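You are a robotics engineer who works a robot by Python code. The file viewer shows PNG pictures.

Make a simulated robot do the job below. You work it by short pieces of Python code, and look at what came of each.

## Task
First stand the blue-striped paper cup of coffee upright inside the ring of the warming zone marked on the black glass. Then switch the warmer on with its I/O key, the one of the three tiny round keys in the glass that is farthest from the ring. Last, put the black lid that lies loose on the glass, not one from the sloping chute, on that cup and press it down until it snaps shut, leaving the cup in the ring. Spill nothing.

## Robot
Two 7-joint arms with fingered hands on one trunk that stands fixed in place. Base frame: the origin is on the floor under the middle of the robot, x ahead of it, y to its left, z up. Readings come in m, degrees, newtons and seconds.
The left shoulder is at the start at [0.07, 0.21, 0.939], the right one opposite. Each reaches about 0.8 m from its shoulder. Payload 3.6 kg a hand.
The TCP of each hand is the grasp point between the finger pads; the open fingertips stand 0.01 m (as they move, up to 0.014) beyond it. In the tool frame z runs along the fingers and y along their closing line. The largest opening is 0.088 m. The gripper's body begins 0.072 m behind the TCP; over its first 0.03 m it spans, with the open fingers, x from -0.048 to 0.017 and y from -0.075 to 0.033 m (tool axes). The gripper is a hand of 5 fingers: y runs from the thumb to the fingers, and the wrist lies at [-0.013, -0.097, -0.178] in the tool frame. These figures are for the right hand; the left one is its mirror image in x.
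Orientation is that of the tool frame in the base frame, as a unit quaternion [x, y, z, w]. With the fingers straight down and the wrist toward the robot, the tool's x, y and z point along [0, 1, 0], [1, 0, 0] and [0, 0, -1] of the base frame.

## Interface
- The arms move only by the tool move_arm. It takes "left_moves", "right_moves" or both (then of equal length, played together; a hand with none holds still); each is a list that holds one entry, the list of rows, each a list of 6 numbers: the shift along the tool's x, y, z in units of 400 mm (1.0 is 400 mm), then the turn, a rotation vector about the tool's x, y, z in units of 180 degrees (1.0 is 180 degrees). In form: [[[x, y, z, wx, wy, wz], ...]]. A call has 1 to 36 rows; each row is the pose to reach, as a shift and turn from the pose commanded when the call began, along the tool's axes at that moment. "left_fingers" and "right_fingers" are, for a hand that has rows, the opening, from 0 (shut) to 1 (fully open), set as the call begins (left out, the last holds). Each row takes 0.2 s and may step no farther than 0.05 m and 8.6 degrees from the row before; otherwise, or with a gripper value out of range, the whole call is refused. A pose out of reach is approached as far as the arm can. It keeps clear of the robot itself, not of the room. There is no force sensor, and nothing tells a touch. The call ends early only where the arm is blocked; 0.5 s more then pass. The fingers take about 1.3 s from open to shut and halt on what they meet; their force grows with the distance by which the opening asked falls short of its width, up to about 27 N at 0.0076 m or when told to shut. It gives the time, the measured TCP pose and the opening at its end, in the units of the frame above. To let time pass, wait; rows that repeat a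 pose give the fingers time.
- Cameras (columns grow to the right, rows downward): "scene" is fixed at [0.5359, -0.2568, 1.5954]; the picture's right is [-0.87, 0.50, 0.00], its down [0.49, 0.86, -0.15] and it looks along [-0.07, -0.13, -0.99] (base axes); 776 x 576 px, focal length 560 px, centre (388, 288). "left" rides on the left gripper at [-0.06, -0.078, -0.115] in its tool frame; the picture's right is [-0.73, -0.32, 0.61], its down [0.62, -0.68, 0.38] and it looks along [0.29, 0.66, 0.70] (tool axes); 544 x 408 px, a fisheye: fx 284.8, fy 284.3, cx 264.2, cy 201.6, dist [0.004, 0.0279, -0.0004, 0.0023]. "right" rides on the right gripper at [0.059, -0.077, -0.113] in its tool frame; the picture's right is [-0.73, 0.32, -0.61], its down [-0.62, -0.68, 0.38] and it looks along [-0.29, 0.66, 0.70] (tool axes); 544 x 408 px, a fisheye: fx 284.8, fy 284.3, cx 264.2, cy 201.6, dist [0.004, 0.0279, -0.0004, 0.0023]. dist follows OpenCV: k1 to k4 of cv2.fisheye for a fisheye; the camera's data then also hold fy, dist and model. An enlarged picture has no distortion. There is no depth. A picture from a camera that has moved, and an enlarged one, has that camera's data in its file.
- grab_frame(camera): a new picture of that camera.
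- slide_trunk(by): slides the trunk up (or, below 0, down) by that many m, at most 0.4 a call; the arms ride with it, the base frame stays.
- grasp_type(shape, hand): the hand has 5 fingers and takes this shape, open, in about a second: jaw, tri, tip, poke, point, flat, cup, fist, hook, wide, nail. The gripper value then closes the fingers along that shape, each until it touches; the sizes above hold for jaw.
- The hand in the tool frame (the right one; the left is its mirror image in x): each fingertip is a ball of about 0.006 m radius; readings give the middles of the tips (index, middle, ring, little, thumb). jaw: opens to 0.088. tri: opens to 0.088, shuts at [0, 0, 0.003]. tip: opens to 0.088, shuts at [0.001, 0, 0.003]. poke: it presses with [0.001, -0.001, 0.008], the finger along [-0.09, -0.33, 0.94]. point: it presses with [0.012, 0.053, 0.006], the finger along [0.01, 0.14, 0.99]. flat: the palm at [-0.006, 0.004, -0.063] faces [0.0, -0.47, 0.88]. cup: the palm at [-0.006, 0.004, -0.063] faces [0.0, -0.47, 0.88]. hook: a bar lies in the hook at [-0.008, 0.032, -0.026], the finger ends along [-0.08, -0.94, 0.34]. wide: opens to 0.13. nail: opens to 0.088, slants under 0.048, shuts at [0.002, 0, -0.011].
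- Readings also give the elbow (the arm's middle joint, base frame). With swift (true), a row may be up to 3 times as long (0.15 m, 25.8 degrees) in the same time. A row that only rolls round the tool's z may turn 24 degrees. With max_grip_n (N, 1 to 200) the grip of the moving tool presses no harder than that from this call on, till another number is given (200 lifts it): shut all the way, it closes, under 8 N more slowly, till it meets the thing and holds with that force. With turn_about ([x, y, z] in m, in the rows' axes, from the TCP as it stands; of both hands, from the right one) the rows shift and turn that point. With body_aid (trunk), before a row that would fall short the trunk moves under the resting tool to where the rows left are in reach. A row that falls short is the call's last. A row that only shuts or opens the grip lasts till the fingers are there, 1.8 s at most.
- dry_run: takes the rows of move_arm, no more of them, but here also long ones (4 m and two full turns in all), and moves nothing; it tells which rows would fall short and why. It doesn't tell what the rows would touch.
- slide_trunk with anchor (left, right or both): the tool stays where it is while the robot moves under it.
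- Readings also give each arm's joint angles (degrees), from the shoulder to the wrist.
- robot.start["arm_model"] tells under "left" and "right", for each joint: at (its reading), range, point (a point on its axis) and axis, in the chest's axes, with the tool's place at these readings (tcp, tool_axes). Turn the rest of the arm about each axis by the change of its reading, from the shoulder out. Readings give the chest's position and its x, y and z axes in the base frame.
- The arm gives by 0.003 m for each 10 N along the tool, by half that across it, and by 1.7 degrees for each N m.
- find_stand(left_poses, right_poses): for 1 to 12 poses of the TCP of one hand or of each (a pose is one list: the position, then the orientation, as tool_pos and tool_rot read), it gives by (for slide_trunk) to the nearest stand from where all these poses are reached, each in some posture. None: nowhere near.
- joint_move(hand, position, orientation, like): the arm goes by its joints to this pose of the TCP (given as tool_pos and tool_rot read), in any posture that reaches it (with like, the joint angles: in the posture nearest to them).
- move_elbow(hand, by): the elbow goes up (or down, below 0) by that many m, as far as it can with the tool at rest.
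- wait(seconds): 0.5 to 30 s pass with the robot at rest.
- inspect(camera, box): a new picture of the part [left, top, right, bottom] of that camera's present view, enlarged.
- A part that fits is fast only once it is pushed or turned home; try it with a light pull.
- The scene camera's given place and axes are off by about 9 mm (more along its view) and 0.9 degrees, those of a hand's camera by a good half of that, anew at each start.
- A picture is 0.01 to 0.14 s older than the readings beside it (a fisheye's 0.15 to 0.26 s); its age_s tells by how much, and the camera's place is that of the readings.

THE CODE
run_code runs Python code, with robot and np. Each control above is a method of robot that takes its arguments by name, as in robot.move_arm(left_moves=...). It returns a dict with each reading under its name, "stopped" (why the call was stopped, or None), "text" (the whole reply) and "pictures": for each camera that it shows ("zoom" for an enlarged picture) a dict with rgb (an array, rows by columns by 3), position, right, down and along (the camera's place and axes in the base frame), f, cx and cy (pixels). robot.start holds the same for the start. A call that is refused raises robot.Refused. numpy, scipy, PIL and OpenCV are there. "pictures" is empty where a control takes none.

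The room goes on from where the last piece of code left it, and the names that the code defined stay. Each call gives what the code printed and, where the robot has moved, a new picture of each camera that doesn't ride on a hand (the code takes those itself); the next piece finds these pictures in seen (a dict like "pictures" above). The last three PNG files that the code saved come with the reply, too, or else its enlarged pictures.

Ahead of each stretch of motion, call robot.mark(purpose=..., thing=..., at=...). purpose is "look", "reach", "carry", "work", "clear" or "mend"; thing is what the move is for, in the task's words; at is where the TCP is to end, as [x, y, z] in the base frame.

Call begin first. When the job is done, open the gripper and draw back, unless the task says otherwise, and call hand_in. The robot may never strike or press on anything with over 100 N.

Request:
begin()

```text
The code runs in /workdir/runs/start0.
clock: 0.0
left_tool_pos: [0.4752, -0.009, 0.8412]
left_tool_rot: [0.707, 0.707, 0.0, -0.002]
left_grip_width: 0.0879
left_shape: jaw
left_fingertips: [[-0.005, 0.0485, 0.0021], [0.009, 0.0505, 0.0029], [0.0231, 0.0502, 0.0002], [0.0356, 0.0478, -0.016], [-0.0005, -0.0497, 0.0006]]
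left_joint angles: [115.2, 20.7, -101.0, 113.6, 73.6, -80.8, 95.2]
left_elbow: [0.3374, 0.2905, 1.0606]
right_tool_pos: [0.2782, -0.4308, 0.7945]
right_tool_rot: [0.707, 0.707, 0.0, 0.0]
right_grip_width: 0.0874
right_shape: jaw
right_fingertips: [[0.0046, 0.0492, 0.0014], [-0.009, 0.0503, 0.0034], [-0.0228, 0.0494, -0.0001], [-0.0361, 0.0483, -0.0158], [0.0007, -0.05, 0.0011]]
right_joint angles: [-57.4, 49.2, 82.5, 139.9, 83.5, -80.8, 9.4]
right_elbow: [-0.0758, -0.4614, 0.8422]
trunk travel left (down, up): [-0.475, 0.465]
chest position: [0.0026, -0.0015, 0.9394]
chest axes: [[1.0, 0.0, -0.0015], [0.0, 1.0, 0.0013], [0.0015, -0.0013, 1.0]]
at 0 s; pictures: scene
```

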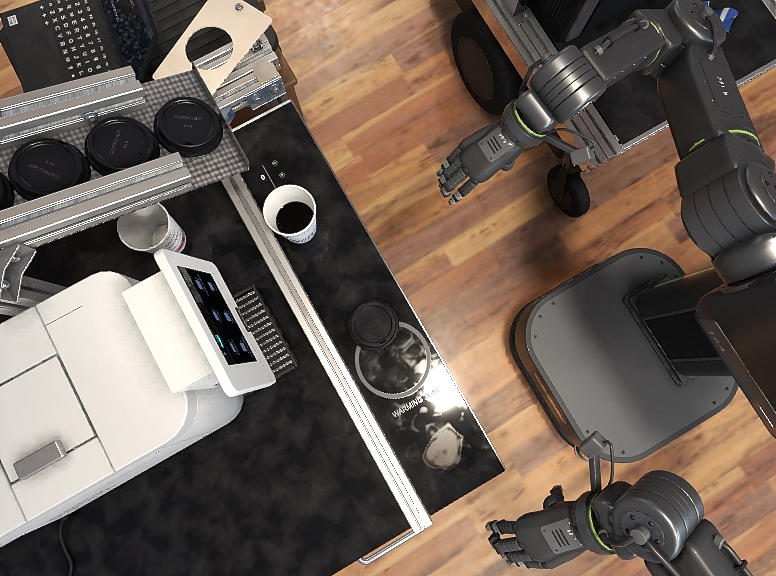

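```python
from PIL import Image
import json
print(robot.start.keys())
print(robot.start['arm_model'])
p=robot.start['pictures']['scene']
print({k:v for k,v in p.items() if k!='rgb'})
z=robot.inspect(camera='scene',box=[230,140,350,260])
print({k:v for k,v in z['pictures']['zoom'].items() if k!='rgb'}, z['pictures']['zoom']['rgb'].shape)
Z1=z['pictures']['zoom']
Image.fromarray(Z1['rgb']).save('z1.png')
z=robot.inspect(camera='scene',box=[325,285,465,425])
Z2=z['pictures']['zoom']
Image.fromarray(Z2['rgb']).save('z2.png')
l=robot.grab_frame(camera='left')['pictures']['left']
r=robot.grab_frame(camera='right')['pictures']['right']
Image.fromarray(np.hstack([l['rgb'],r['rgb']])).save('h.png')
print({k:v for k,v in l.items() if k!='rgb'})
print({k:v for k,v in r.items() if k!='rgb'})
```

```text
dict_keys(['stopped', 'text', 'clock', 'left_tool_pos', 'left_tool_rot', 'left_grip_width', 'left_shape', 'left_fingertips', 'left_joint angles', 'left_elbow', 'right_tool_pos', 'right_tool_rot', 'right_grip_width', 'right_shape', 'right_fingertips', 'right_joint angles', 'right_elbow', 'trunk travel left (down, up)', 'chest position', 'chest axes', 'pictures', 'arm_model'])
{'left': {'at': [115.23, 20.73, -101.0, 113.61, 73.62, -80.81, 95.23], 'range': [[-66.0, 170.0], [-23.0, 147.0], [-147.0, 147.0], [2.0, 144.0], [-164.0, 164.0], [-81.0, 81.0], [-172.0, 172.0]], 'point': [[0.0686, 0.1436, 0.0001], [0.0686, 0.2115, 0.0], [0.1464, 0.2442, 0.0367], [0.3395, 0.2936, 0.1218], [0.3689, 0.2007, 0.1154], [0.3736, 0.006, 0.0796], [0.4068, 0.0059, 0.0357]], 'axis': [[0.0, -1.0, 0.0013], [-0.4276, 0.0012, 0.904], [-0.8455, -0.3545, -0.3994], [0.3586, 0.1772, -0.9165], [-0.024, 0.9832, 0.1808], [-0.7941, 0.0911, -0.6009], [-0.6033, 0.001, 0.7975]], 'slides': [False, False, False, False, False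, False, False], 'tcp': [0.4708, -0.0068, -0.0981], 'tool_axes': [[0.0005, 1.0, -0.0009], [1.0, -0.0005, 0.0019], [0.0019, -0.0009, -1.0]]}, 'right': {'at': [-57.38, 49.23, 82.48, 139.92, 83.48, -80.84, 9.39], 'range': [[-66.0, 170.0], [-23.0, 147.0], [-147.0, 147.0], [2.0, 144.0], [-164.0, 164.0], [-81.0, 81.0], [-172.0, 172.0]], 'point': [[0.0686, -0.1411, 0.0004], [0.0686, -0.209, 0.0005], [0.018, -0.2788, -0.0319], [-0.0795, -0.4603, -0.0988], [0.0072, -0.4737, -0.0559], [0.18, -0.4414, 0.0352], [0.2132, -0.4415, -0.0086]], 'axis': [[0.0, -1.0, 0.0013], [-0.5403, 0.0011, 0.8415], [-0.5495, -0.7578, -0.3518], [-0.4523, -0.0842, 0.8879], [0.8727, 0.1633, 0.4601], [0.1312, -0.9862, 0.1012], [0.6032, -0.0016, -0.7976]], 'slides': [False, False, False, False, False, False, False], 'tcp': [0.2772, -0.4292, -0.1425], 'tool_axes': [[-0.0011, 1.0, -0.0028], [1.0, 0.0011, 0.0017], [0.0017, -0.0028, -1.0]]}}
{'position': array([ 0.5359, -0.2568,  1.5954]), 'right': array([-0.8676,  0.4973,  0.    ]), 'down': array([ 0.4919,  0.8581, -0.1475]), 'along': array([-0.0734, -0.128 , -0.9891]), 'f': 559.6, 'cx': 388.0, 'cy': 288.0, 'age_s': 0.052}
{'position': array([ 0.5359, -0.2568,  1.5954]), 'right': array([-0.8676,  0.4973,  0.    ]), 'down': array([ 0.4919,  0.8581, -0.1475]), 'along': array([-0.0734, -0.128 , -0.9891]), 'f': 2685.9, 'cx': 858.4, 'cy': 710.4, 'age_s': 0.052} (576, 776, 3)
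{'position': array([ 0.3961, -0.0704,  0.9533]), 'right': array([-0.3251, -0.7235, -0.609 ]), 'down': array([-0.6809,  0.6259, -0.3802]), 'along': array([ 0.6563,  0.2911, -0.696 ]), 'f': 284.8, 'cx': 264.2, 'cy': 201.6, 'fy': 284.3, 'dist': array([ 0.004 ,  0.0279, -0.0004,  0.0023]), 'model': 'fisheye', 'age_s': 0.213}
{'position': array([ 0.2045, -0.3735,  0.9076]), 'right': array([ 0.3247, -0.7249,  0.6074]), 'down': array([-0.6815, -0.6247, -0.3812]), 'along': array([ 0.6559, -0.2902, -0.6969]), 'f': 284.8, 'cx': 264.2, 'cy': 201.6, 'fy': 284.3, 'dist': array([ 0.004 ,  0.0279, -0.0004,  0.0023]), 'model': 'fisheye', 'age_s': 0.192}
at 0 s; pictures: z1.png, z2.png, h.png
```

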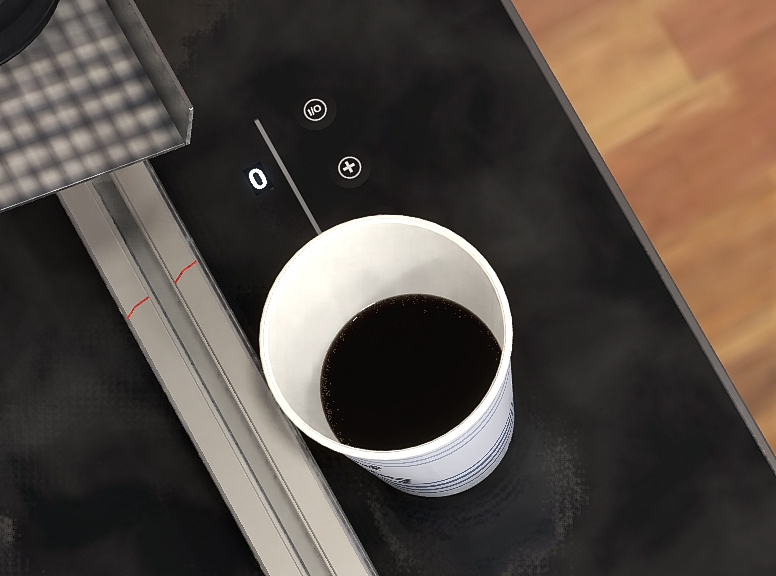

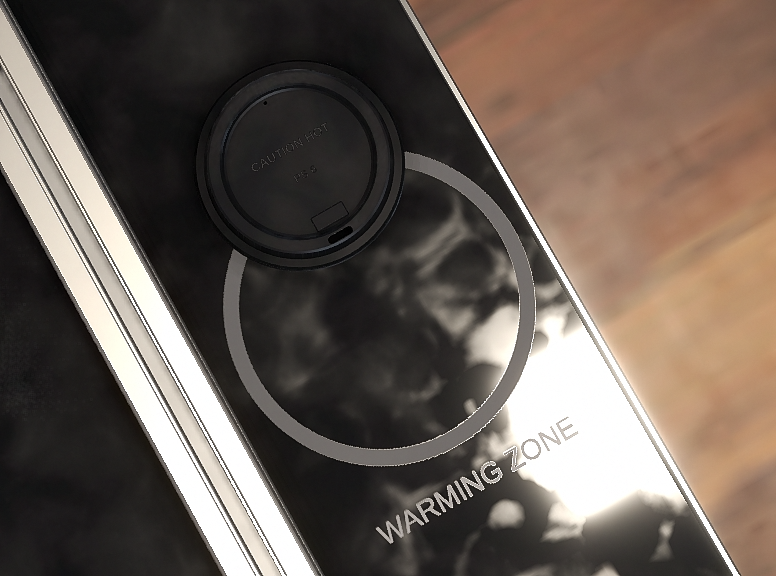

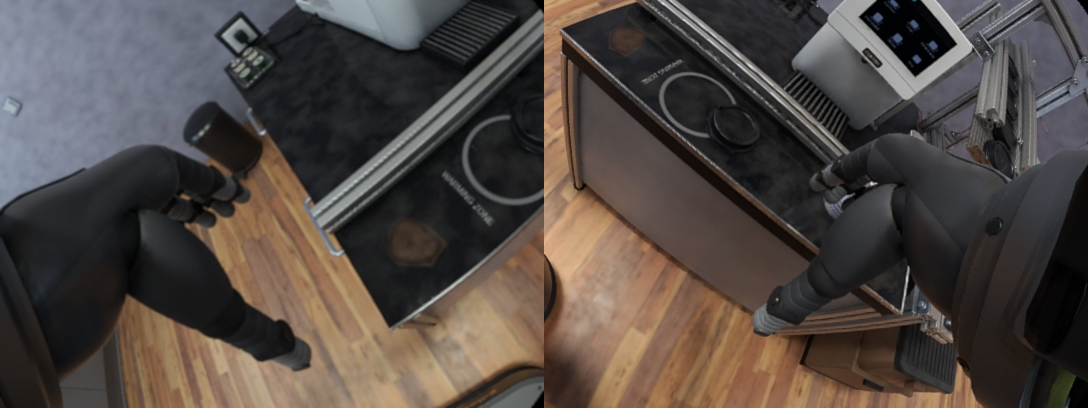

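```python
import cv2
from scipy.spatial.transform import Rotation as R
from scipy.optimize import least_squares
def ray(c,u,v):
    if c.get('model')=='fisheye':
        K=np.array([[c['f'],0,c['cx']],[0,c['fy'],c['cy']],[0,0,1.]])
        p=cv2.fisheye.undistortPoints(np.array([[[u,v]]],float),K,np.array(c['dist'],float))[0,0]
        x,y=p
    else:
        x=(u-c['cx'])/c['f']; y=(v-c['cy'])/c.get('fy',c['f'])
    d=np.array(c['along'])+x*np.array(c['right'])+y*np.array(c['down'])
    return np.array(c['position']),d/np.linalg.norm(d)
def proj(c,P):
    P=np.atleast_2d(P)-np.array(c['position'])
    Q=np.stack([P@c['right'],P@c['down'],P@c['along']],1)
    if c.get('model')=='fisheye':
        r=np.hypot(Q[:,0],Q[:,1]); th=np.arctan2(r,Q[:,2]); k=c['dist']
        td=th*(1+k[0]*th**2+k[1]*th**4+k[2]*th**6+k[3]*th**8)
        return np.stack([c['f']*td*Q[:,0]/r+c['cx'],c['fy']*td*Q[:,1]/r+c['cy']],1)
    return np.stack([c['f']*Q[:,0]/Q[:,2]+c['cx'],c['f']*Q[:,1]/Q[:,2]+c['cy']],1)
def onz(c,u,v,z):
    o,d=ray(c,u,v); return o+d*(z-o[2])/d[2]
def tri(*rs):
    A=np.zeros((3,3));b=np.zeros(3)
    for o,d in rs:
        M=np.eye(3)-np.outer(d,d);A+=M;b+=M@o
    P=np.linalg.solve(A,b)
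    return P,[float(np.linalg.norm(np.cross(P-o,d))) for o,d in rs]
def zoom(cam,box,name=None):
    z=robot.inspect(camera=cam,box=box)['pictures']['zoom']
    if name: Image.fromarray(z['rgb']).save(name)
    return z
S0=robot.start['pictures']['scene']; L0=l; R0=r
ZR=zoom('right',[80,45,240,165],'zr.png')
ZL=zoom('left',[424,85,544,225],'zl.png')
ZR2=zoom('right',[240,130,380,260],'zr2.png')
for z in (ZR,ZL,ZR2): print({k:v for k,v in z.items() if k!='rgb'},z['rgb'].shape)
```

```text
{'position': array([ 0.2045, -0.3735,  0.9076]), 'right': array([ 0.3247, -0.7249,  0.6074]), 'down': array([-0.6815, -0.6247, -0.3812]), 'along': array([ 0.6559, -0.2902, -0.6969]), 'f': 719.6, 'cx': 605.5, 'cy': 576.3, 'age_s': 0.192} (544, 544, 3)
{'position': array([ 0.3961, -0.0704,  0.9533]), 'right': array([-0.3251, -0.7235, -0.609 ]), 'down': array([-0.6809,  0.6259, -0.3802]), 'along': array([ 0.6563,  0.2911, -0.696 ]), 'f': 607.0, 'cx': -380.7, 'cy': 428.6, 'age_s': 0.213} (544, 544, 3)
{'position': array([ 0.2045, -0.3735,  0.9076]), 'right': array([ 0.3247, -0.7249,  0.6074]), 'down': array([-0.6815, -0.6247, -0.3812]), 'along': array([ 0.6559, -0.2902, -0.6969]), 'f': 1032.8, 'cx': 89.8, 'cy': 298.5, 'age_s': 0.192} (544, 544, 3)
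at 0 s; pictures: zr.png, zl.png, zr2.png
```

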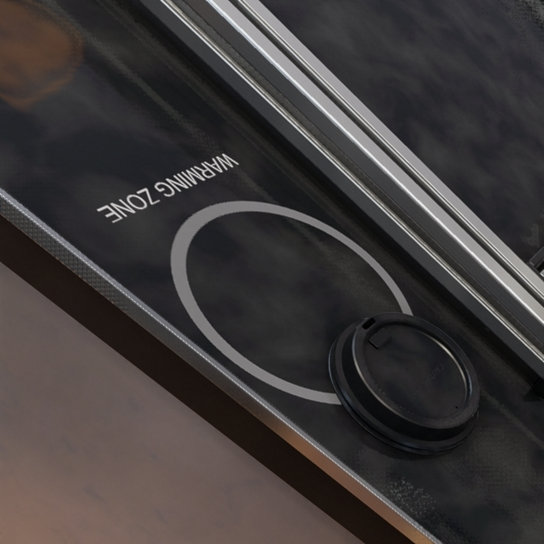

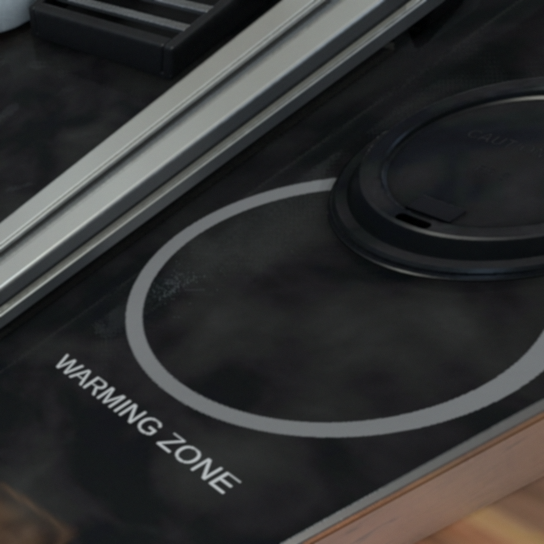

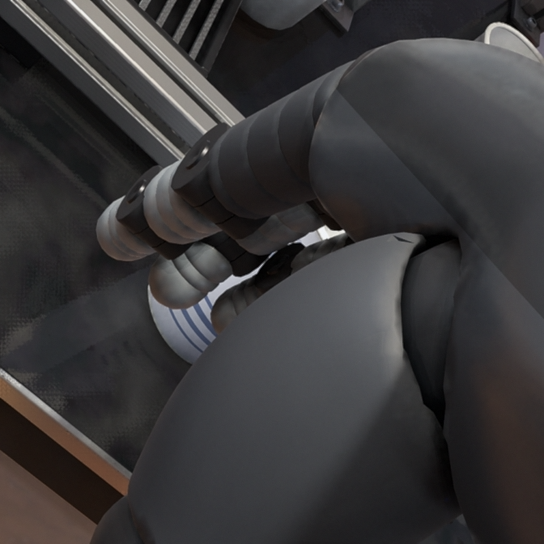

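```python
pts={'Wtl':((376,528),(239,163),(66,353)),'Etr':((571,416),(112,224),(242,481)),'Ebr':((579,434),(97,208),(224,495)),'hole':((340,235),(369,323),(412,220))}
for k,(a,b,c) in pts.items():
    print(k,tri(ray(Z2,*a),ray(ZR,*b),ray(ZL,*c)))
    print('   SR',tri(ray(Z2,*a),ray(ZR,*b)),'\n   SL',tri(ray(Z2,*a),ray(ZL,*c)),'\n   RL',tri(ray(ZR,*b),ray(ZL,*c)))
```

```text
Wtl (array([ 0.56974077, -0.18674154,  0.57614451]), [0.004213821709218372, 0.0055848638392612, 0.006293879727712964])
   SR (array([ 0.56685379, -0.19143448,  0.58350136]), [0.0019693586780062155, 0.001969358678006224]) 
   SL (array([ 0.56917862, -0.18543265,  0.56887643]), [0.004194763459070479, 0.0041947634590703735]) 
   RL (array([ 0.57545928, -0.18500706,  0.57107478]), [0.0049085272272015885, 0.004908527227201502])
Etr (array([ 0.47188424, -0.18705476,  0.57643057]), [0.003443898571408843, 0.006888938764045974, 0.006158094503213355])
   SR (array([ 0.47073545, -0.19165758,  0.58427801]), [0.0032031396718990154, 0.0032031396718989152]) 
   SL (array([ 0.46992811, -0.18601059,  0.5643046 ]), [0.002533030346466997, 0.0025330303464670633]) 
   RL (array([ 0.47524798, -0.18596769,  0.5729333 ]), [0.006033057260976009, 0.006033057260976118])
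Ebr (array([ 0.4720426 , -0.17819396,  0.5771538 ]), [0.0030008253468603707, 0.007534076010350351, 0.007326576524020735])
   SR (array([ 0.47164109, -0.18320528,  0.58532408]), [0.0029845759411867984, 0.0029845759411868166]) 
   SL (array([ 0.47008195, -0.17744144,  0.55939041]), [0.002004575544369205, 0.002004575544369324]) 
   RL (array([ 0.47462355, -0.1768376 ,  0.57453735]), [0.007132259092310298, 0.007132259092310181])
hole (array([ 0.51972969, -0.30366219,  0.59730833]), [0.0030675112552022974, 0.004638350119733154, 0.005078281106315249])
   SR (array([ 0.51774232, -0.30605602,  0.60475513]), [0.0007616109487237893, 0.0007616109487237495]) 
   SL (array([ 0.51921064, -0.30493127,  0.58798735]), [0.0023056024933666977, 0.0023056024933666764]) 
   RL (array([ 0.52237218, -0.30291809,  0.59525619]), [0.004439032348211438, 0.004439032348211285])
at 0 s; pictures: none, as the robot has not moved
```

```python
zg=0.577
def circ(c,uv,z):
    P=np.array([onz(c,u,v,z)[:2] for u,v in uv])
    f=least_squares(lambda x:np.hypot(P[:,0]-x[0],P[:,1]-x[1])-x[2],[*P.mean(0),0.04])
    return f.x.round(4),float(np.abs(f.fun).max().round(4))
print('ring outer',circ(Z2,[(223,310),(536,308),(380,466),(420,154),(270,420),(490,420)],zg))
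print('lid',circ(Z2,[(196,165),(404,165),(300,61),(300,269)],zg+0.004))
for h in (0.08,0.09,0.1,0.11,0.12,0.13):
    print('cup rim',h,circ(Z1,[(259,335),(513,335),(386,214),(386,460)],zg+h))
print('cup base',circ(Z1,[(400,488),(440,496),(480,484),(505,455),(514,420)],zg))
print('IO',onz(Z1,315,110,zg),'+',onz(Z1,349,167,zg),'disp',onz(Z1,258,179,zg))
for uv in [(291,100),(505,471),(431,524),(228,180),(249,168),(233,125),(193,69)]:
    print(uv,onz(S0,*uv,zg))
ZA=zoom('scene',[100,40,340,280],'za.png')
ZB=zoom('scene',[420,90,560,230],'zb.png')
ZC=zoom('scene',[470,470,600,576],'zc.png')
```

```text
ring outer (array([ 0.5173, -0.2712,  0.0689]), 0.0003)
lid (array([ 0.517 , -0.3422,  0.0459]), 0.0)
cup rim 0.08 (array([ 0.5462, -0.5814,  0.0458]), 0.0)
cup rim 0.09 (array([ 0.5461, -0.578 ,  0.0453]), 0.0)
cup rim 0.1 (array([ 0.546 , -0.5745,  0.0448]), 0.0)
cup rim 0.11 (array([ 0.5459, -0.571 ,  0.0444]), 0.0)
cup rim 0.12 (array([ 0.5458, -0.5676,  0.0439]), 0.0)
cup rim 0.13 (array([ 0.5457, -0.5641,  0.0434]), 0.0)
cup base (array([ 0.5461, -0.5686,  0.0297]), 0.0003)
IO [ 0.52756108 -0.70461158  0.577     ] + [ 0.52701116 -0.67713372  0.577     ] disp [ 0.56053456 -0.69065313  0.577     ]
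(291, 100) [ 0.4402242  -0.80145526  0.577     ]
(505, 471) [ 0.44367947 -0.00489404  0.577     ]
(431, 524) [0.60117298 0.00678266 0.577     ]
(228, 180) [ 0.62042307 -0.71880248  0.577     ]
(249, 168) [ 0.57485265 -0.72005099  0.577     ]
(233, 125) [ 0.56133541 -0.81187814  0.577     ]
(193, 69) [ 0.57572418 -0.95343809  0.577     ]
at 0 s; pictures: za.png, zb.png, zc.png
```

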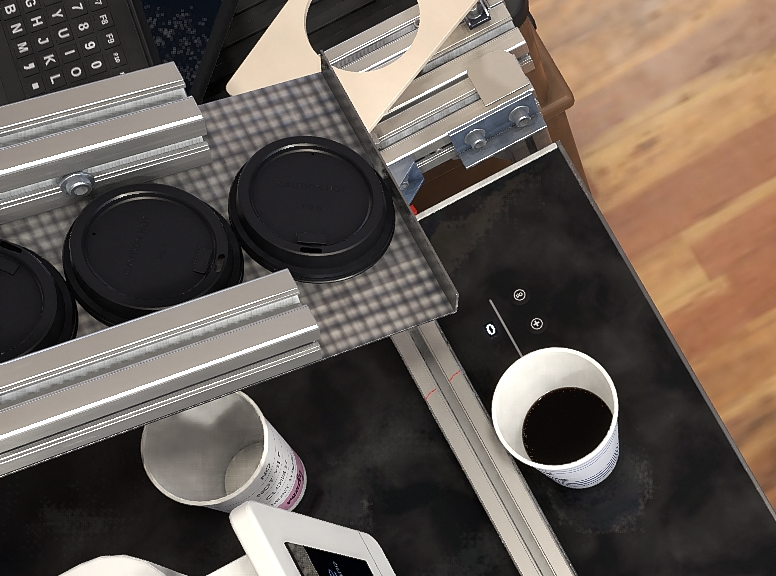

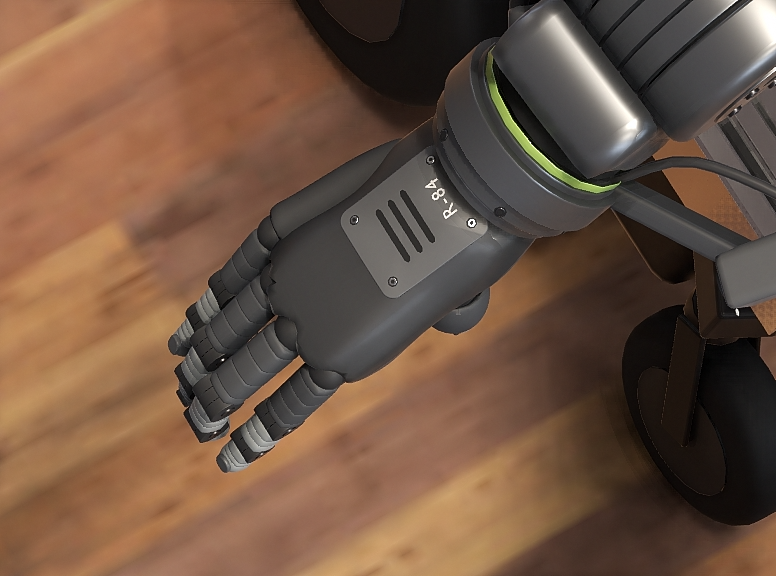

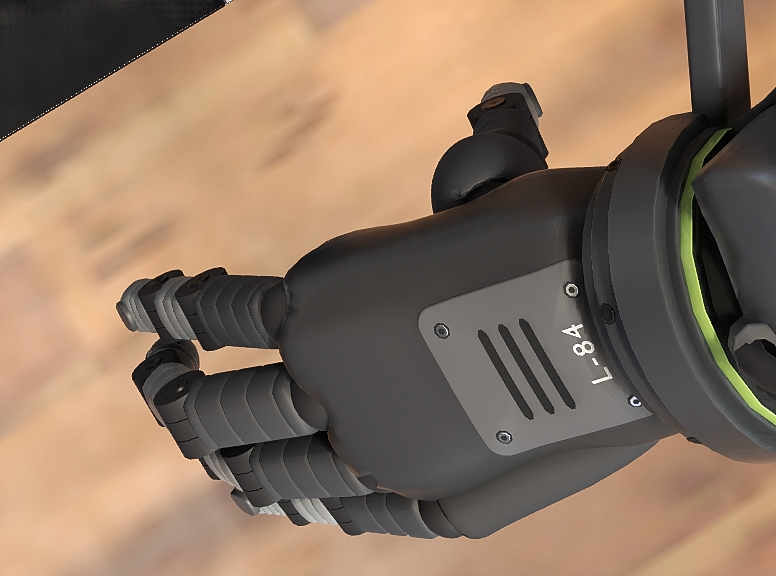

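```python
from scipy.spatial.transform import Slerp
def side(a):
    a=np.radians(a); z=np.array([np.cos(a),np.sin(a),0]); x=np.array([0,0,1.]); return R.from_matrix(np.stack([x,np.cross(z,x),z],1))
DOWN=R.from_matrix(np.array([[0,1,0],[1,0,0],[0,0,-1.]]).T)
def down(yaw,tilt=0):
    return R.from_euler('z',yaw,degrees=True)*R.from_euler('y',-tilt,degrees=True)*DOWN
cmd=[np.array(robot.start['right_tool_pos']),R.from_quat(robot.start['right_tool_rot'])]
def torows(poses,base=None):
    p0,r0=base or cmd
    return [[*(r0.inv().apply(p-p0)/0.4),*((r0.inv()*r).as_rotvec()/np.pi)] for p,r in poses]
def ease(n,a=0.3):
    t=np.arange(1,n+1)/n; v=1/(1-a)
    return np.where(t<a,v*t*t/(2*a),np.where(t>1-a,1-v*(1-t)**2/(2*a),v*(t-a/2)))
def bez(P,s):
    P=[np.array(p,float) for p in P]
    while len(P)>1: P=[(1-s)*a+s*b for a,b in zip(P[:-1],P[1:])]
    return P[0]
def path(ctrl,r1,n,base=None,a=0.3,rs=(0,1)):
    p0,r0=base or cmd
    sl=Slerp([0,1],R.concatenate([r0,r1]))
    return [(bez([p0,*ctrl],s),sl(float(np.clip((s-rs[0])/(rs[1]-rs[0]),0,1)))) for s in ease(n,a)]
def steps(poses,base=None):
    q=[tuple(base or cmd)]+list(poses)
    return max(np.linalg.norm(b[0]-a[0]) for a,b in zip(q[:-1],q[1:])),max(np.degrees((a[1].inv()*b[1]).magnitude()) for a,b in zip(q[:-1],q[1:]))
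last={}
def show(o):
    global last
    last=o
    p=np.array(o['right_tool_pos']); r=R.from_quat(o['right_tool_rot'])
    print('t',o['clock'],'stopped',o['stopped'],'pos',p,'err mm',((p-cmd[0])*1000).round(1),'rot err',np.degrees((r*cmd[1].inv()).as_rotvec()).round(2),'w',o['right_grip_width'])
    print(' joints',o['right_joint angles'],'elbow',o['right_elbow'],'chest',o['chest position'])
    print(' tips',o['right_fingertips'])
def go(poses,**kw):
    global cmd
    o=robot.move_arm(right_moves=[[list(map(float,x)) for x in torows(poses)]],**kw)
    cmd=[np.array(poses[-1][0]),poses[-1][1]]
    show(o); return o
def dry(poses):
    o=robot.dry_run(right_moves=[[list(map(float,x)) for x in torows(poses)]]); print(o['text'])
cup=np.array([0.546,-0.569]); 
ra=side(-5)
g=np.array([*cup,zg+0.08]); pre=g-0.12*ra.apply([0,0,1])+[0,0,0.01]
P=path([[0.33,-0.53,0.72],pre],ra,20,a=0.2); print(steps(P))
dry(P+[(g,ra),(g+[0,0,0.04],ra),(np.array([0.517,-0.258,zg+0.12]),side(25)),(np.array([0.517,-0.258,zg+0.08]),side(25)),(np.array([0.43,-0.30,zg+0.09]),side(25))])
for nm,(p,r) in {'key':([0.5276,-0.7046,0.585],down(-40,20)),'lid':([0.517,-0.342,0.59],down(0)),'top':([0.517,-0.258,0.73],down(0))}.items():
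    print(nm,robot.find_stand(right_poses=[[*p,*map(float,r.as_quat())]])['text'])
for h in (0.05,0.06,0.07,0.08): print('coffee',h,circ(Z1,[(320,385),(345,321),(416,294),(470,310),(500,350),(335,440)],zg+h))
```

```text
(np.float64(0.015953010213856037), np.float64(7.682970863534066))
every row is in reach
right fingertips at the last pose, as now bent (base frame): [[0.453, -0.343, 0.673], [0.454, -0.344, 0.659], [0.452, -0.345, 0.645], [0.436, -0.35, 0.632], [0.41, -0.254, 0.668]]
key by: -0.2
lid by: 0.0
top by: 0.0
coffee 0.05 (array([ 0.5468, -0.5706,  0.035 ]), 0.0006)
coffee 0.06 (array([ 0.5466, -0.5674,  0.0346]), 0.0006)
coffee 0.07 (array([ 0.5465, -0.5641,  0.0342]), 0.0006)
coffee 0.08 (array([ 0.5464, -0.5609,  0.0339]), 0.0006)
at 0 s; pictures: scene
```

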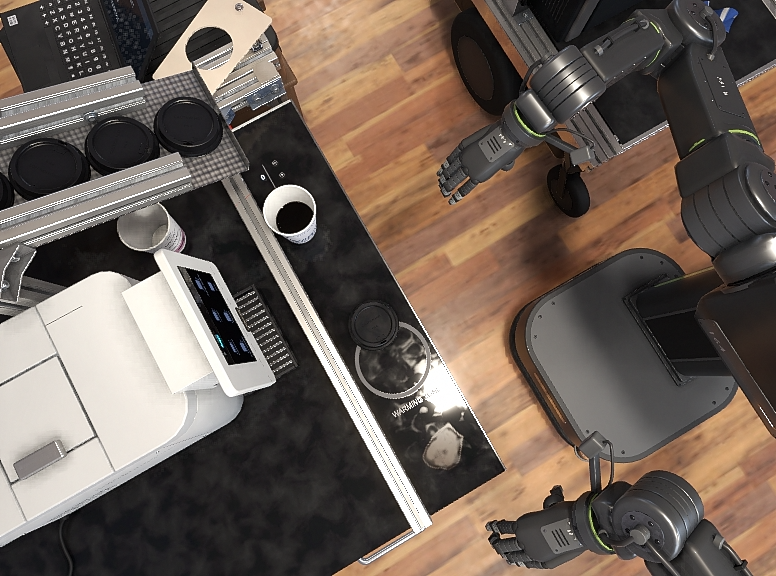

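```python
AM=robot.start['arm_model']['right']
q0=np.array(AM['at']); PT=np.array(AM['point']); AX=np.array(AM['axis']); AX/=np.linalg.norm(AX,axis=1)[:,None]
T0=np.array(AM['tool_axes']).T; RNG=np.array(AM['range'])
CH=np.array(robot.start['chest position'])
def fk(q):
    Rm=np.eye(3); t=np.zeros(3); pts=[]
    for i in range(7):
        pts.append(Rm@PT[i]+t)
        Ri=R.from_rotvec(AX[i]*np.radians(q[i]-q0[i])).as_matrix()
        t=Rm@(PT[i]-Ri@PT[i])+t; Rm=Rm@Ri
    return Rm@np.array(AM['tcp'])+t,R.from_matrix(Rm@T0),np.array(pts)
for e in (2,10,20,30,45,60,90,120,140,144):
    q=q0.copy(); q[3]=e; _,_,pts=fk(q); print(e,np.linalg.norm(pts[5]-pts[1]).round(3))
W=np.array([-0.013,-0.097,-0.178])
sh=CH+PT[1]
for dz in (0,-0.05,-0.1,-0.15,-0.2):
    out=[]
    for nm,(p,r) in {'cup':(g,ra),'ring':([0.517,-0.258,zg+.08],side(25)),'key20':([0.5276,-0.7046,0.585],down(-45,20)),'key35':([0.5276,-0.7046,0.585],down(-45,35)),'lid':([0.517,-0.342,0.59],down(0)),'top':([0.517,-0.258,0.73],down(0))}.items():
        out.append((nm,float(np.linalg.norm(np.array(p)+r.apply(W)-sh-[0,0,dz]).round(3))))
    print(dz,out)
```

```text
2 0.599
10 0.601
20 0.599
30 0.593
45 0.575
60 0.547
90 0.464
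120 0.35
140 0.26
144 0.241
0 [('cup', 0.492), ('ring', 0.385), ('key20', 0.566), ('key35', 0.559), ('lid', 0.415), ('top', 0.355)]
-0.05 [('cup', 0.463), ('ring', 0.348), ('key20', 0.549), ('key35', 0.537), ('lid', 0.397), ('top', 0.354)]
-0.1 [('cup', 0.439), ('ring', 0.314), ('key20', 0.535), ('key35', 0.519), ('lid', 0.384), ('top', 0.36)]
-0.15 [('cup', 0.419), ('ring', 0.286), ('key20', 0.526), ('key35', 0.505), ('lid', 0.378), ('top', 0.373)]
-0.2 [('cup', 0.404), ('ring', 0.264), ('key20', 0.522), ('key35', 0.496), ('lid', 0.379), ('top', 0.392)]
at 0 s; pictures: none, as the robot has not moved
```

```python
A=np.array
seq=[(pre,ra),(g,ra),(g+[0,0,0.04],ra),(A([0.517,-0.258,zg+0.12]),side(20)),(A([0.517,-0.258,zg+0.08]),side(20)),(A([0.43,-0.30,zg+0.09]),side(20)),
(A([0.50,-0.68,0.64]),down(-45,25)),(A([0.5276,-0.7046,0.58]),down(-45,25)),(A([0.50,-0.68,0.64]),down(-45,25)),(A([0.517,-0.35,0.65]),down(0)),(A([0.517,-0.342,0.585]),down(0)),(A([0.517,-0.36,0.73]),down(0)),(A([0.517,-0.258,0.73]),down(0)),(A([0.517,-0.258,0.69]),down(0))]
dry(seq)
```

```text
every row is in reach
right fingertips at the last pose, as now bent (base frame): [[0.566, -0.253, 0.689], [0.567, -0.267, 0.688], [0.567, -0.281, 0.691], [0.565, -0.293, 0.707], [0.467, -0.258, 0.69]]
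at 0 s; pictures: scene
```

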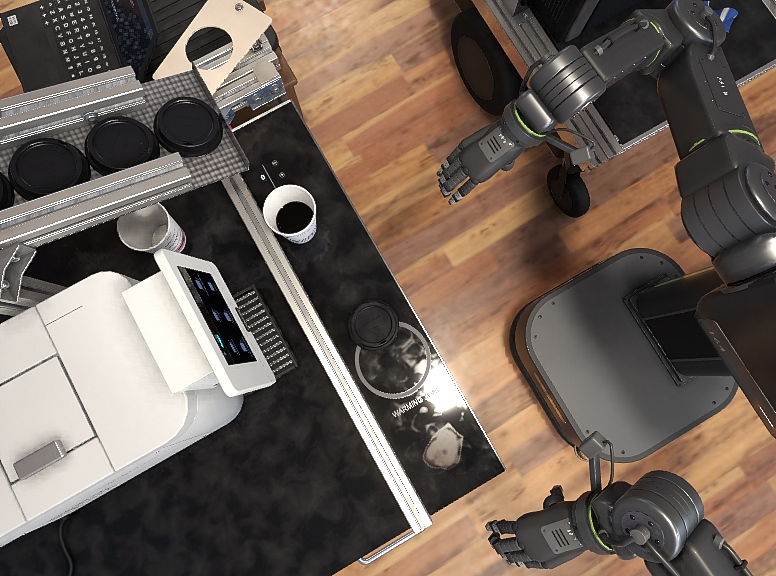

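```python
robot.mark(purpose='reach',thing='blue-striped paper cup of coffee',at=[float(x) for x in g])
o=robot.grasp_type(shape='wide',hand='right'); show(o)
P=path([[0.33,-0.53,0.72],pre],ra,19,a=0.2); print(steps(P))
o=go(P,right_fingers=1.0)
R1=robot.grab_frame(camera='right')['pictures']['right']; Image.fromarray(R1['rgb']).resize((1088,816),Image.LANCZOS).save('r1.png')
print({k:v for k,v in R1.items() if k!='rgb'})
```

```text
t 0.9 stopped None pos [ 0.2782 -0.4311  0.7947] err mm [ 0.  -0.3  0.2] rot err [0. 0. 0.] w 0.1283
 joints [-57.4, 49.3, 82.5, 139.8, 83.6, -80.9, 9.4] elbow [-0.0793, -0.4604, 0.841] chest [0.0026, -0.0016, 0.9394]
 tips [[0.0047, 0.0698, -0.011], [-0.0084, 0.0688, -0.01], [-0.0228, 0.07, -0.0122], [-0.0378, 0.0627, -0.0279], [-0.0006, -0.0699, -0.0121]]
(np.float64(0.016714953003940686), np.float64(8.0873377510885))
t 6.0 stopped None pos [ 0.4248 -0.5593  0.6681] err mm [-1.7 -0.8  1.1] rot err [-0.15  0.25  0.14] w 0.1301
 joints [-2.0, -3.1, 52.2, 104.5, 44.1, -15.0, 46.3] elbow [0.0791, -0.2173, 0.6312] chest [0.0031, -0.001, 0.9392]
 tips [[0.0048, 0.07, -0.0114], [-0.0089, 0.0699, -0.0107], [-0.0231, 0.0712, -0.0139], [-0.0395, 0.0652, -0.0316], [0.0005, -0.0712, -0.013]]
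{'position': array([ 0.3207, -0.4727,  0.7276]), 'right': array([-0.636 , -0.2716, -0.7223]), 'down': array([ 0.4366,  0.6451, -0.6271]), 'along': array([ 0.6362, -0.7142, -0.2918]), 'f': 284.8, 'cx': 264.2, 'cy': 201.6, 'fy': 284.3, 'dist': array([ 0.004 ,  0.0279, -0.0004,  0.0023]), 'model': 'fisheye', 'age_s': 0.187}
at 6 s; pictures: scene, r1.png
```

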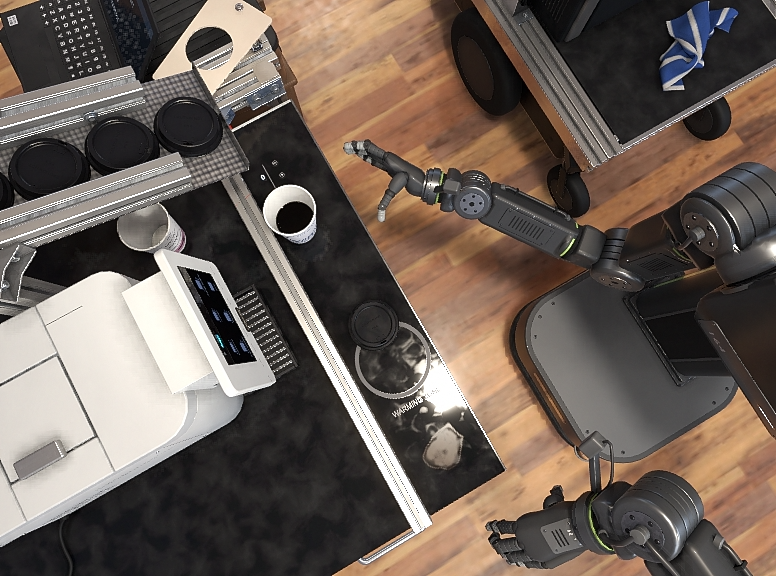

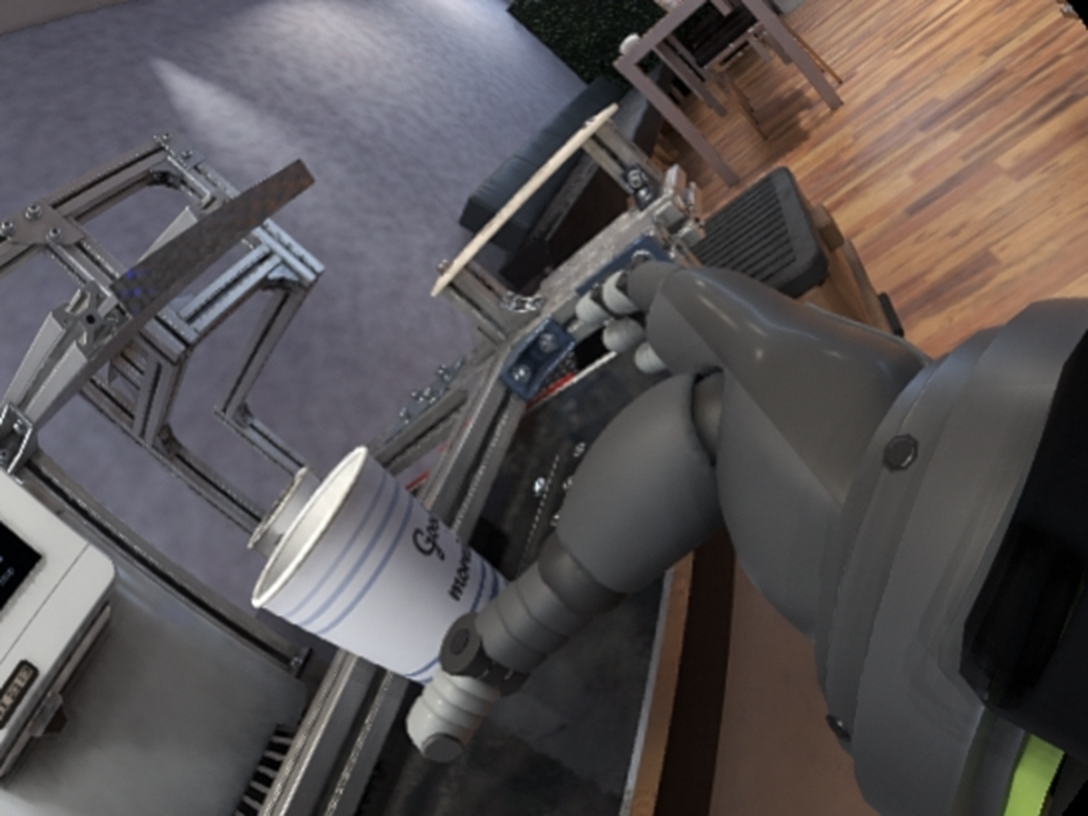

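```python
O1=last
S1h=zoom('scene',[325,125,435,235],'a.png')
R1c=zoom('right',[110,205,265,360],'b.png')
R1k=zoom('right',[245,190,325,270],'c.png')
def tips(o,h='right'):
    return np.array(o[h+'_tool_pos'])+R.from_quat(o[h+'_tool_rot']).apply(np.array(o[h+'_fingertips']))
print(tips(O1)); print(proj(S1h,tips(O1))); print(proj(R1,tips(O1))*2)
```

```text
[[ 0.40752842 -0.62806857  0.67315729]
 [ 0.40817466 -0.62806452  0.65945429]
 [ 0.40481412 -0.62912612  0.64527156]
 [ 0.38761511 -0.62169055  0.62892664]
 [ 0.41788445 -0.48725314  0.66843953]]
[[208.41448398 110.64409597]
 [209.79278728 127.83928186]
 [219.99087583 136.94022494]
 [277.23241252 149.54699586]
 [392.42589123 488.15823917]]
[[609.48846168 316.47128863]
 [636.0361477  345.24979359]
 [671.02392782 366.30069207]
 [739.96652078 387.87283852]
 [446.62539496 781.76138026]]
at 6 s; pictures: a.png, b.png, c.png
```

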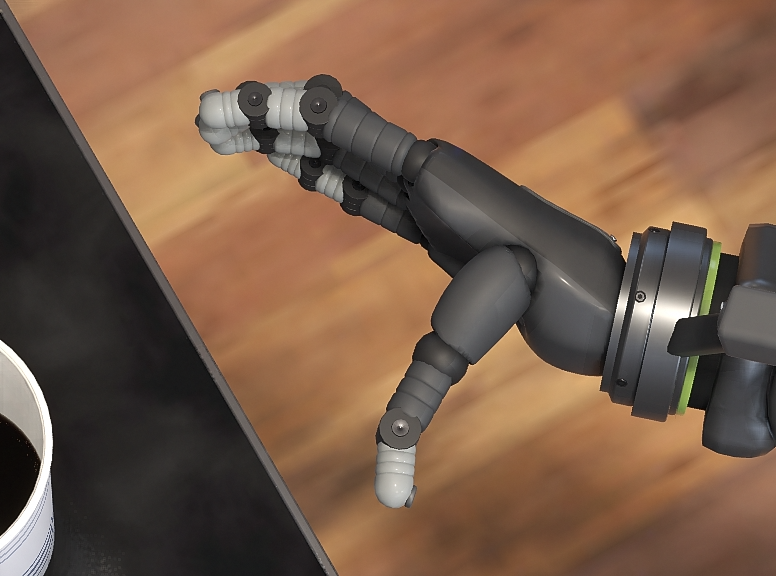

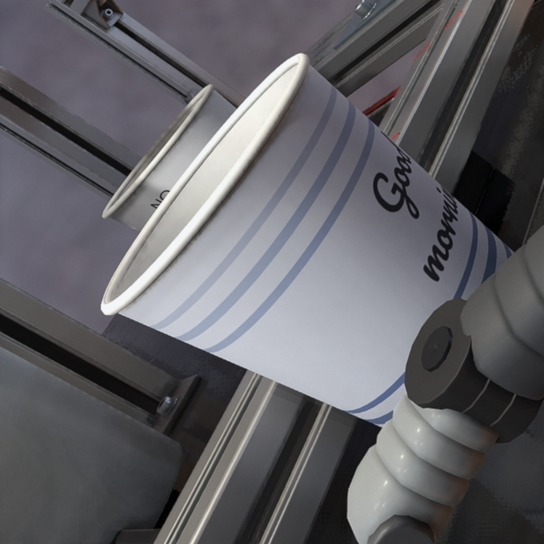

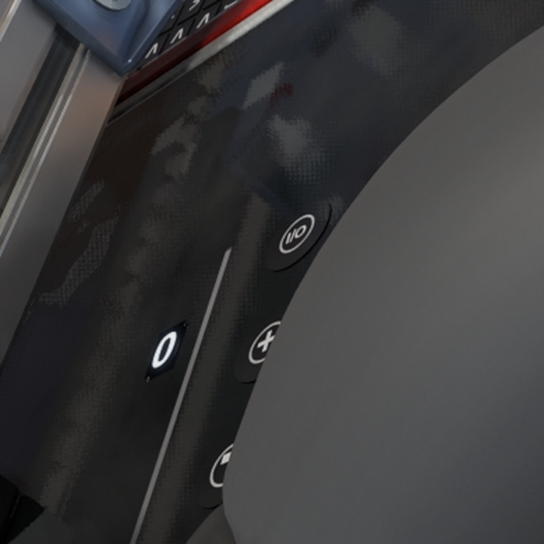

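```python
R1t=zoom('right',[180,320,264,404],'a.png')
R1f=zoom('right',[275,120,355,200],'b.png')
L1t=zoom('left',[250,310,330,390]); L1f=zoom('left',[170,155,260,245])
Image.fromarray(np.hstack([L1t['rgb'],L1f['rgb']])).save('c.png')
print(proj(R1t,tips(O1))[4],proj(R1f,tips(O1))[:4])
print(proj(L1t,tips(O1,'left'))[4],proj(L1f,tips(O1,'left'))[:4])
```

```text
[289.55176911 423.51834099] [[192.11096043 273.5501389 ]
 [277.82739213 366.15112924]
 [393.71132178 433.22977466]
 [634.19038054 502.08154574]]
[299.99145232 177.37871807] [[451.21009179 207.47889891]
 [363.86673821 277.85816441]
 [263.22732961 347.69326781]
 [ 80.77965709 380.93578799]]
at 6 s; pictures: a.png, b.png, c.png
```

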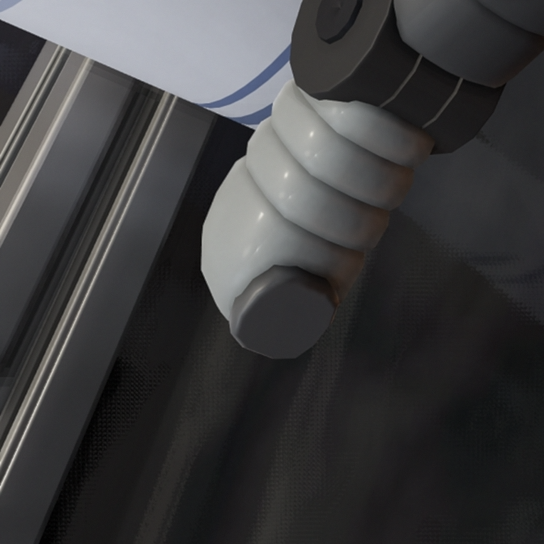

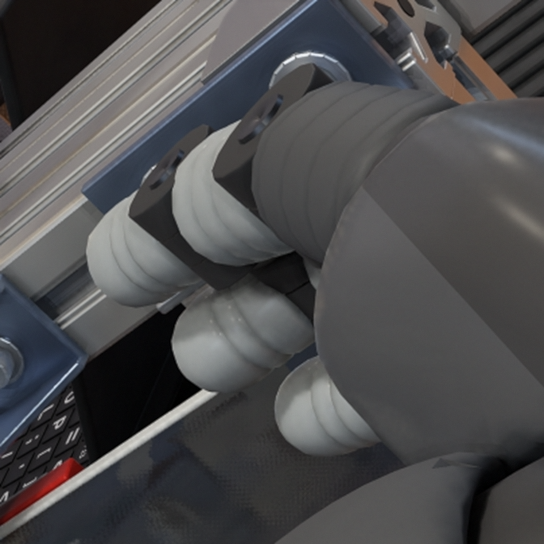

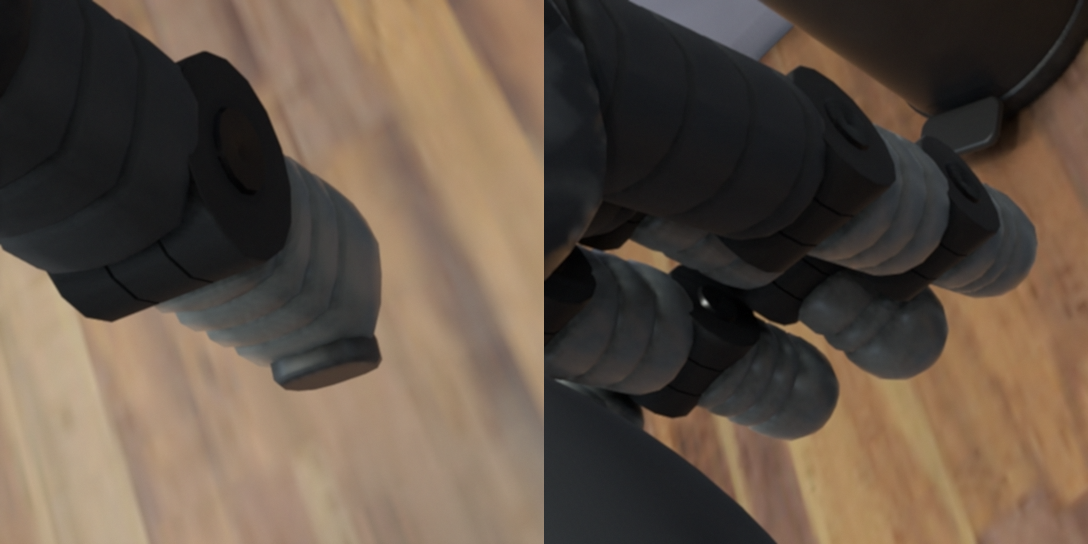

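```python
def corr(c,x):
    M=np.stack([c['right'],c['down'],c['along']],1); U,_,Vt=np.linalg.svd(M); M=U@Vt
    M2=M@R.from_rotvec(x[3:6]).as_matrix()
    d={k:v for k,v in c.items()}; d['position']=np.array(c['position'])+M@x[:3]; d['right'],d['down'],d['along']=M2.T
    return d
# observation lists: (camname, posekey, picture, ...)
KN=[]  # known points
for c,idx,uv,cn,pk,h in [(R1t,4,(278,255),'R','r1','right'),(R1f,0,(137,256),'R','r1','right'),(R1f,1,(222,342),'R','r1','right'),(R1f,2,(322,406),'R','r1','right'),
   (L1t,4,(303,270),'L','l0','left'),(L1f,0,(440,243),'L','l0','left'),(L1f,1,(349,325),'L','l0','left'),(L1f,2,(240,386),'L','l0','left'),
   (S1h,4,(394,488),'S',None,'right'),(S1h,0,(217,110),'S',None,'right')]:
    KN.append((cn,None,c,tips(O1,h)[idx],uv,0.001))
KN.append(('S',None,ZB,tips(robot.start)[0],(231,458),0.0015))
KN.append(('S',None,ZC,tips(robot.start,'left')[0],(138,308),0.0015))
FE={} # feature -> obs
for k,(a,b,c) in pts.items(): FE[k]=[('S',None,Z2,a),('R','r0',ZR,b),('L','l0',ZL,c)]
FE['IO']=[('S',None,Z1,(315,110)),('R','r1',R1k,(297,234))]
FE['plus']=[('S',None,Z1,(349,167)),('R','r1',R1k,(266,342))]
FE['disp']=[('S',None,Z1,(258,179)),('R','r1',R1k,(164,350))]
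FE['line']=[('S',None,Z1,(256.5,121)),('R','r1',R1k,(228,249))]
onglass={'Wtl':0,'Etr':0,'Ebr':0,'line':0,'disp':0}
CI={'ring':[('S',None,Z2,[(223,310),(536,308),(380,466),(420,154),(270,420),(490,420)]),
            ('R','r0',ZR,[(171,262),(245,201),(330,404),(200,358),(330,226),(400,287)]),
            ('L','l0',ZL,[(125,318),(340,437),(300,181),(200,219),(200,414),(480,409)])],
    'rim':[('S',None,Z1,[(259,335),(513,335),(386,214),(386,460)]),('R','r1',R1c,[(305,54),(103,313)])]}
def rdist(c,uv,P):
    o,d=ray(c,*uv); v=P-o; e1=np.cross(d,c['down']); e1/=np.linalg.norm(e1); e2=np.cross(d,e1)
    return np.array([v@e1,v@e2])
def circres(c,uv,C,r):
    o,d=ray(c,*uv)
    th=np.linspace(0,2*np.pi,721)[:-1]; Pp=C+r*np.stack([np.cos(th),np.sin(th),0*th],1)
    q=proj(c,Pp); dd=np.linalg.norm(q-np.array(uv),axis=1); i=dd.argmin()
    t=q[(i+1)%720]-q[i-1]; t/=np.linalg.norm(t); e=np.array(uv)-q[i]
    return (e[0]*t[1]-e[1]*t[0])/c['f']*np.linalg.norm(Pp[i]-o)
CI0={'ring':[0.517,-0.271,0.577,0.069],'rim':[0.546,-0.569,0.692,0.044]}
def solve(verbose=True):
    global CAL,SOL
    pks=sorted({o[1] for v in list(FE.values())+list(CI.values()) for o in v if o[1]})
    fk_=list(FE); ck=list(CI)
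    x0=np.concatenate([np.zeros(18+6*len(pks)),[0.577]]+[tri(*[ray(o[2],*o[3]) for o in FE[k]])[0] for k in fk_]+[CI0[k] for k in ck])
    def un(x):
        d={'S':x[:6],'R':x[6:12],'L':x[12:18]}; i=18
        for k in pks: d[k]=x[i:i+6]; i+=6
        d['zg']=x[i]; i+=1
        for k in fk_: d[k]=x[i:i+3]; i+=3
        for k in ck: d[k]=x[i:i+4]; i+=4
        return d
    def res(x,lab=None):
        d=un(x); r=[]
        def add(n,v):
            v=np.atleast_1d(v); r.extend(v)
            if lab is not None: lab.append((n,v.round(1)))
        def cc(cn,pk,c): return corr(c,d[cn]+(d[pk] if pk else 0))
        add('S',d['S']/[.005,.005,.009,.009,.009,.009]); add('R',d['R']/[.004,.004,.005,.006,.006,.006]); add('L',d['L']/[.004,.004,.005,.006,.006,.006])
        for k in pks: add(k,d[k]/[.0005,.0005,.0005,.002,.002,.002])
        for cn,pk,c,P,uv,s in KN: add('tip'+cn,rdist(cc(cn,pk,c),uv,P)/s)
        for k in fk_:
            for cn,pk,c,uv in FE[k]: add(k+cn,rdist(cc(cn,pk,c),uv,d[k])/0.0006)
            if k in onglass: add(k+'z',(d[k][2]-d['zg']-onglass[k])/0.0005)
        for k in ck:
            for cn,pk,c,uvs in CI[k]:
                c2=cc(cn,pk,c); add(k+cn,np.array([circres(c2,uv,d[k][:3],d[k][3]) for uv in uvs])/0.0006)
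        add('ringz',(d['ring'][2]-d['zg'])/0.0003)
        return np.array(r)
    f=least_squares(res,x0,loss='soft_l1',x_scale=0.001)
    SOL=un(f.x); lab=[]; res(f.x,lab)
    sd=un(np.sqrt(np.diag(np.linalg.pinv(f.jac.T@f.jac))))
    if verbose:
        for n,v in lab:
            if np.abs(v).max()>1.5: print('  res',n,v)
        for k in SOL: print(k,np.round(SOL[k],4),'+-',np.round(sd[k]*1000,1))
solve()
```

```text
Traceback (most recent call last):
  File "code11", line 16, in <module>
    for k,(a,b,c) in pts.items(): FE[k]=[('S',None,Z2,a),('R','r0',ZR,b),('L','l0',ZL,c)]
                     ^^^^^^^^^
AttributeError: 'numpy.ndarray' object has no attribute 'items'. Did you mean: 'item'?
at 6 s; pictures: none, as the robot has not moved
```

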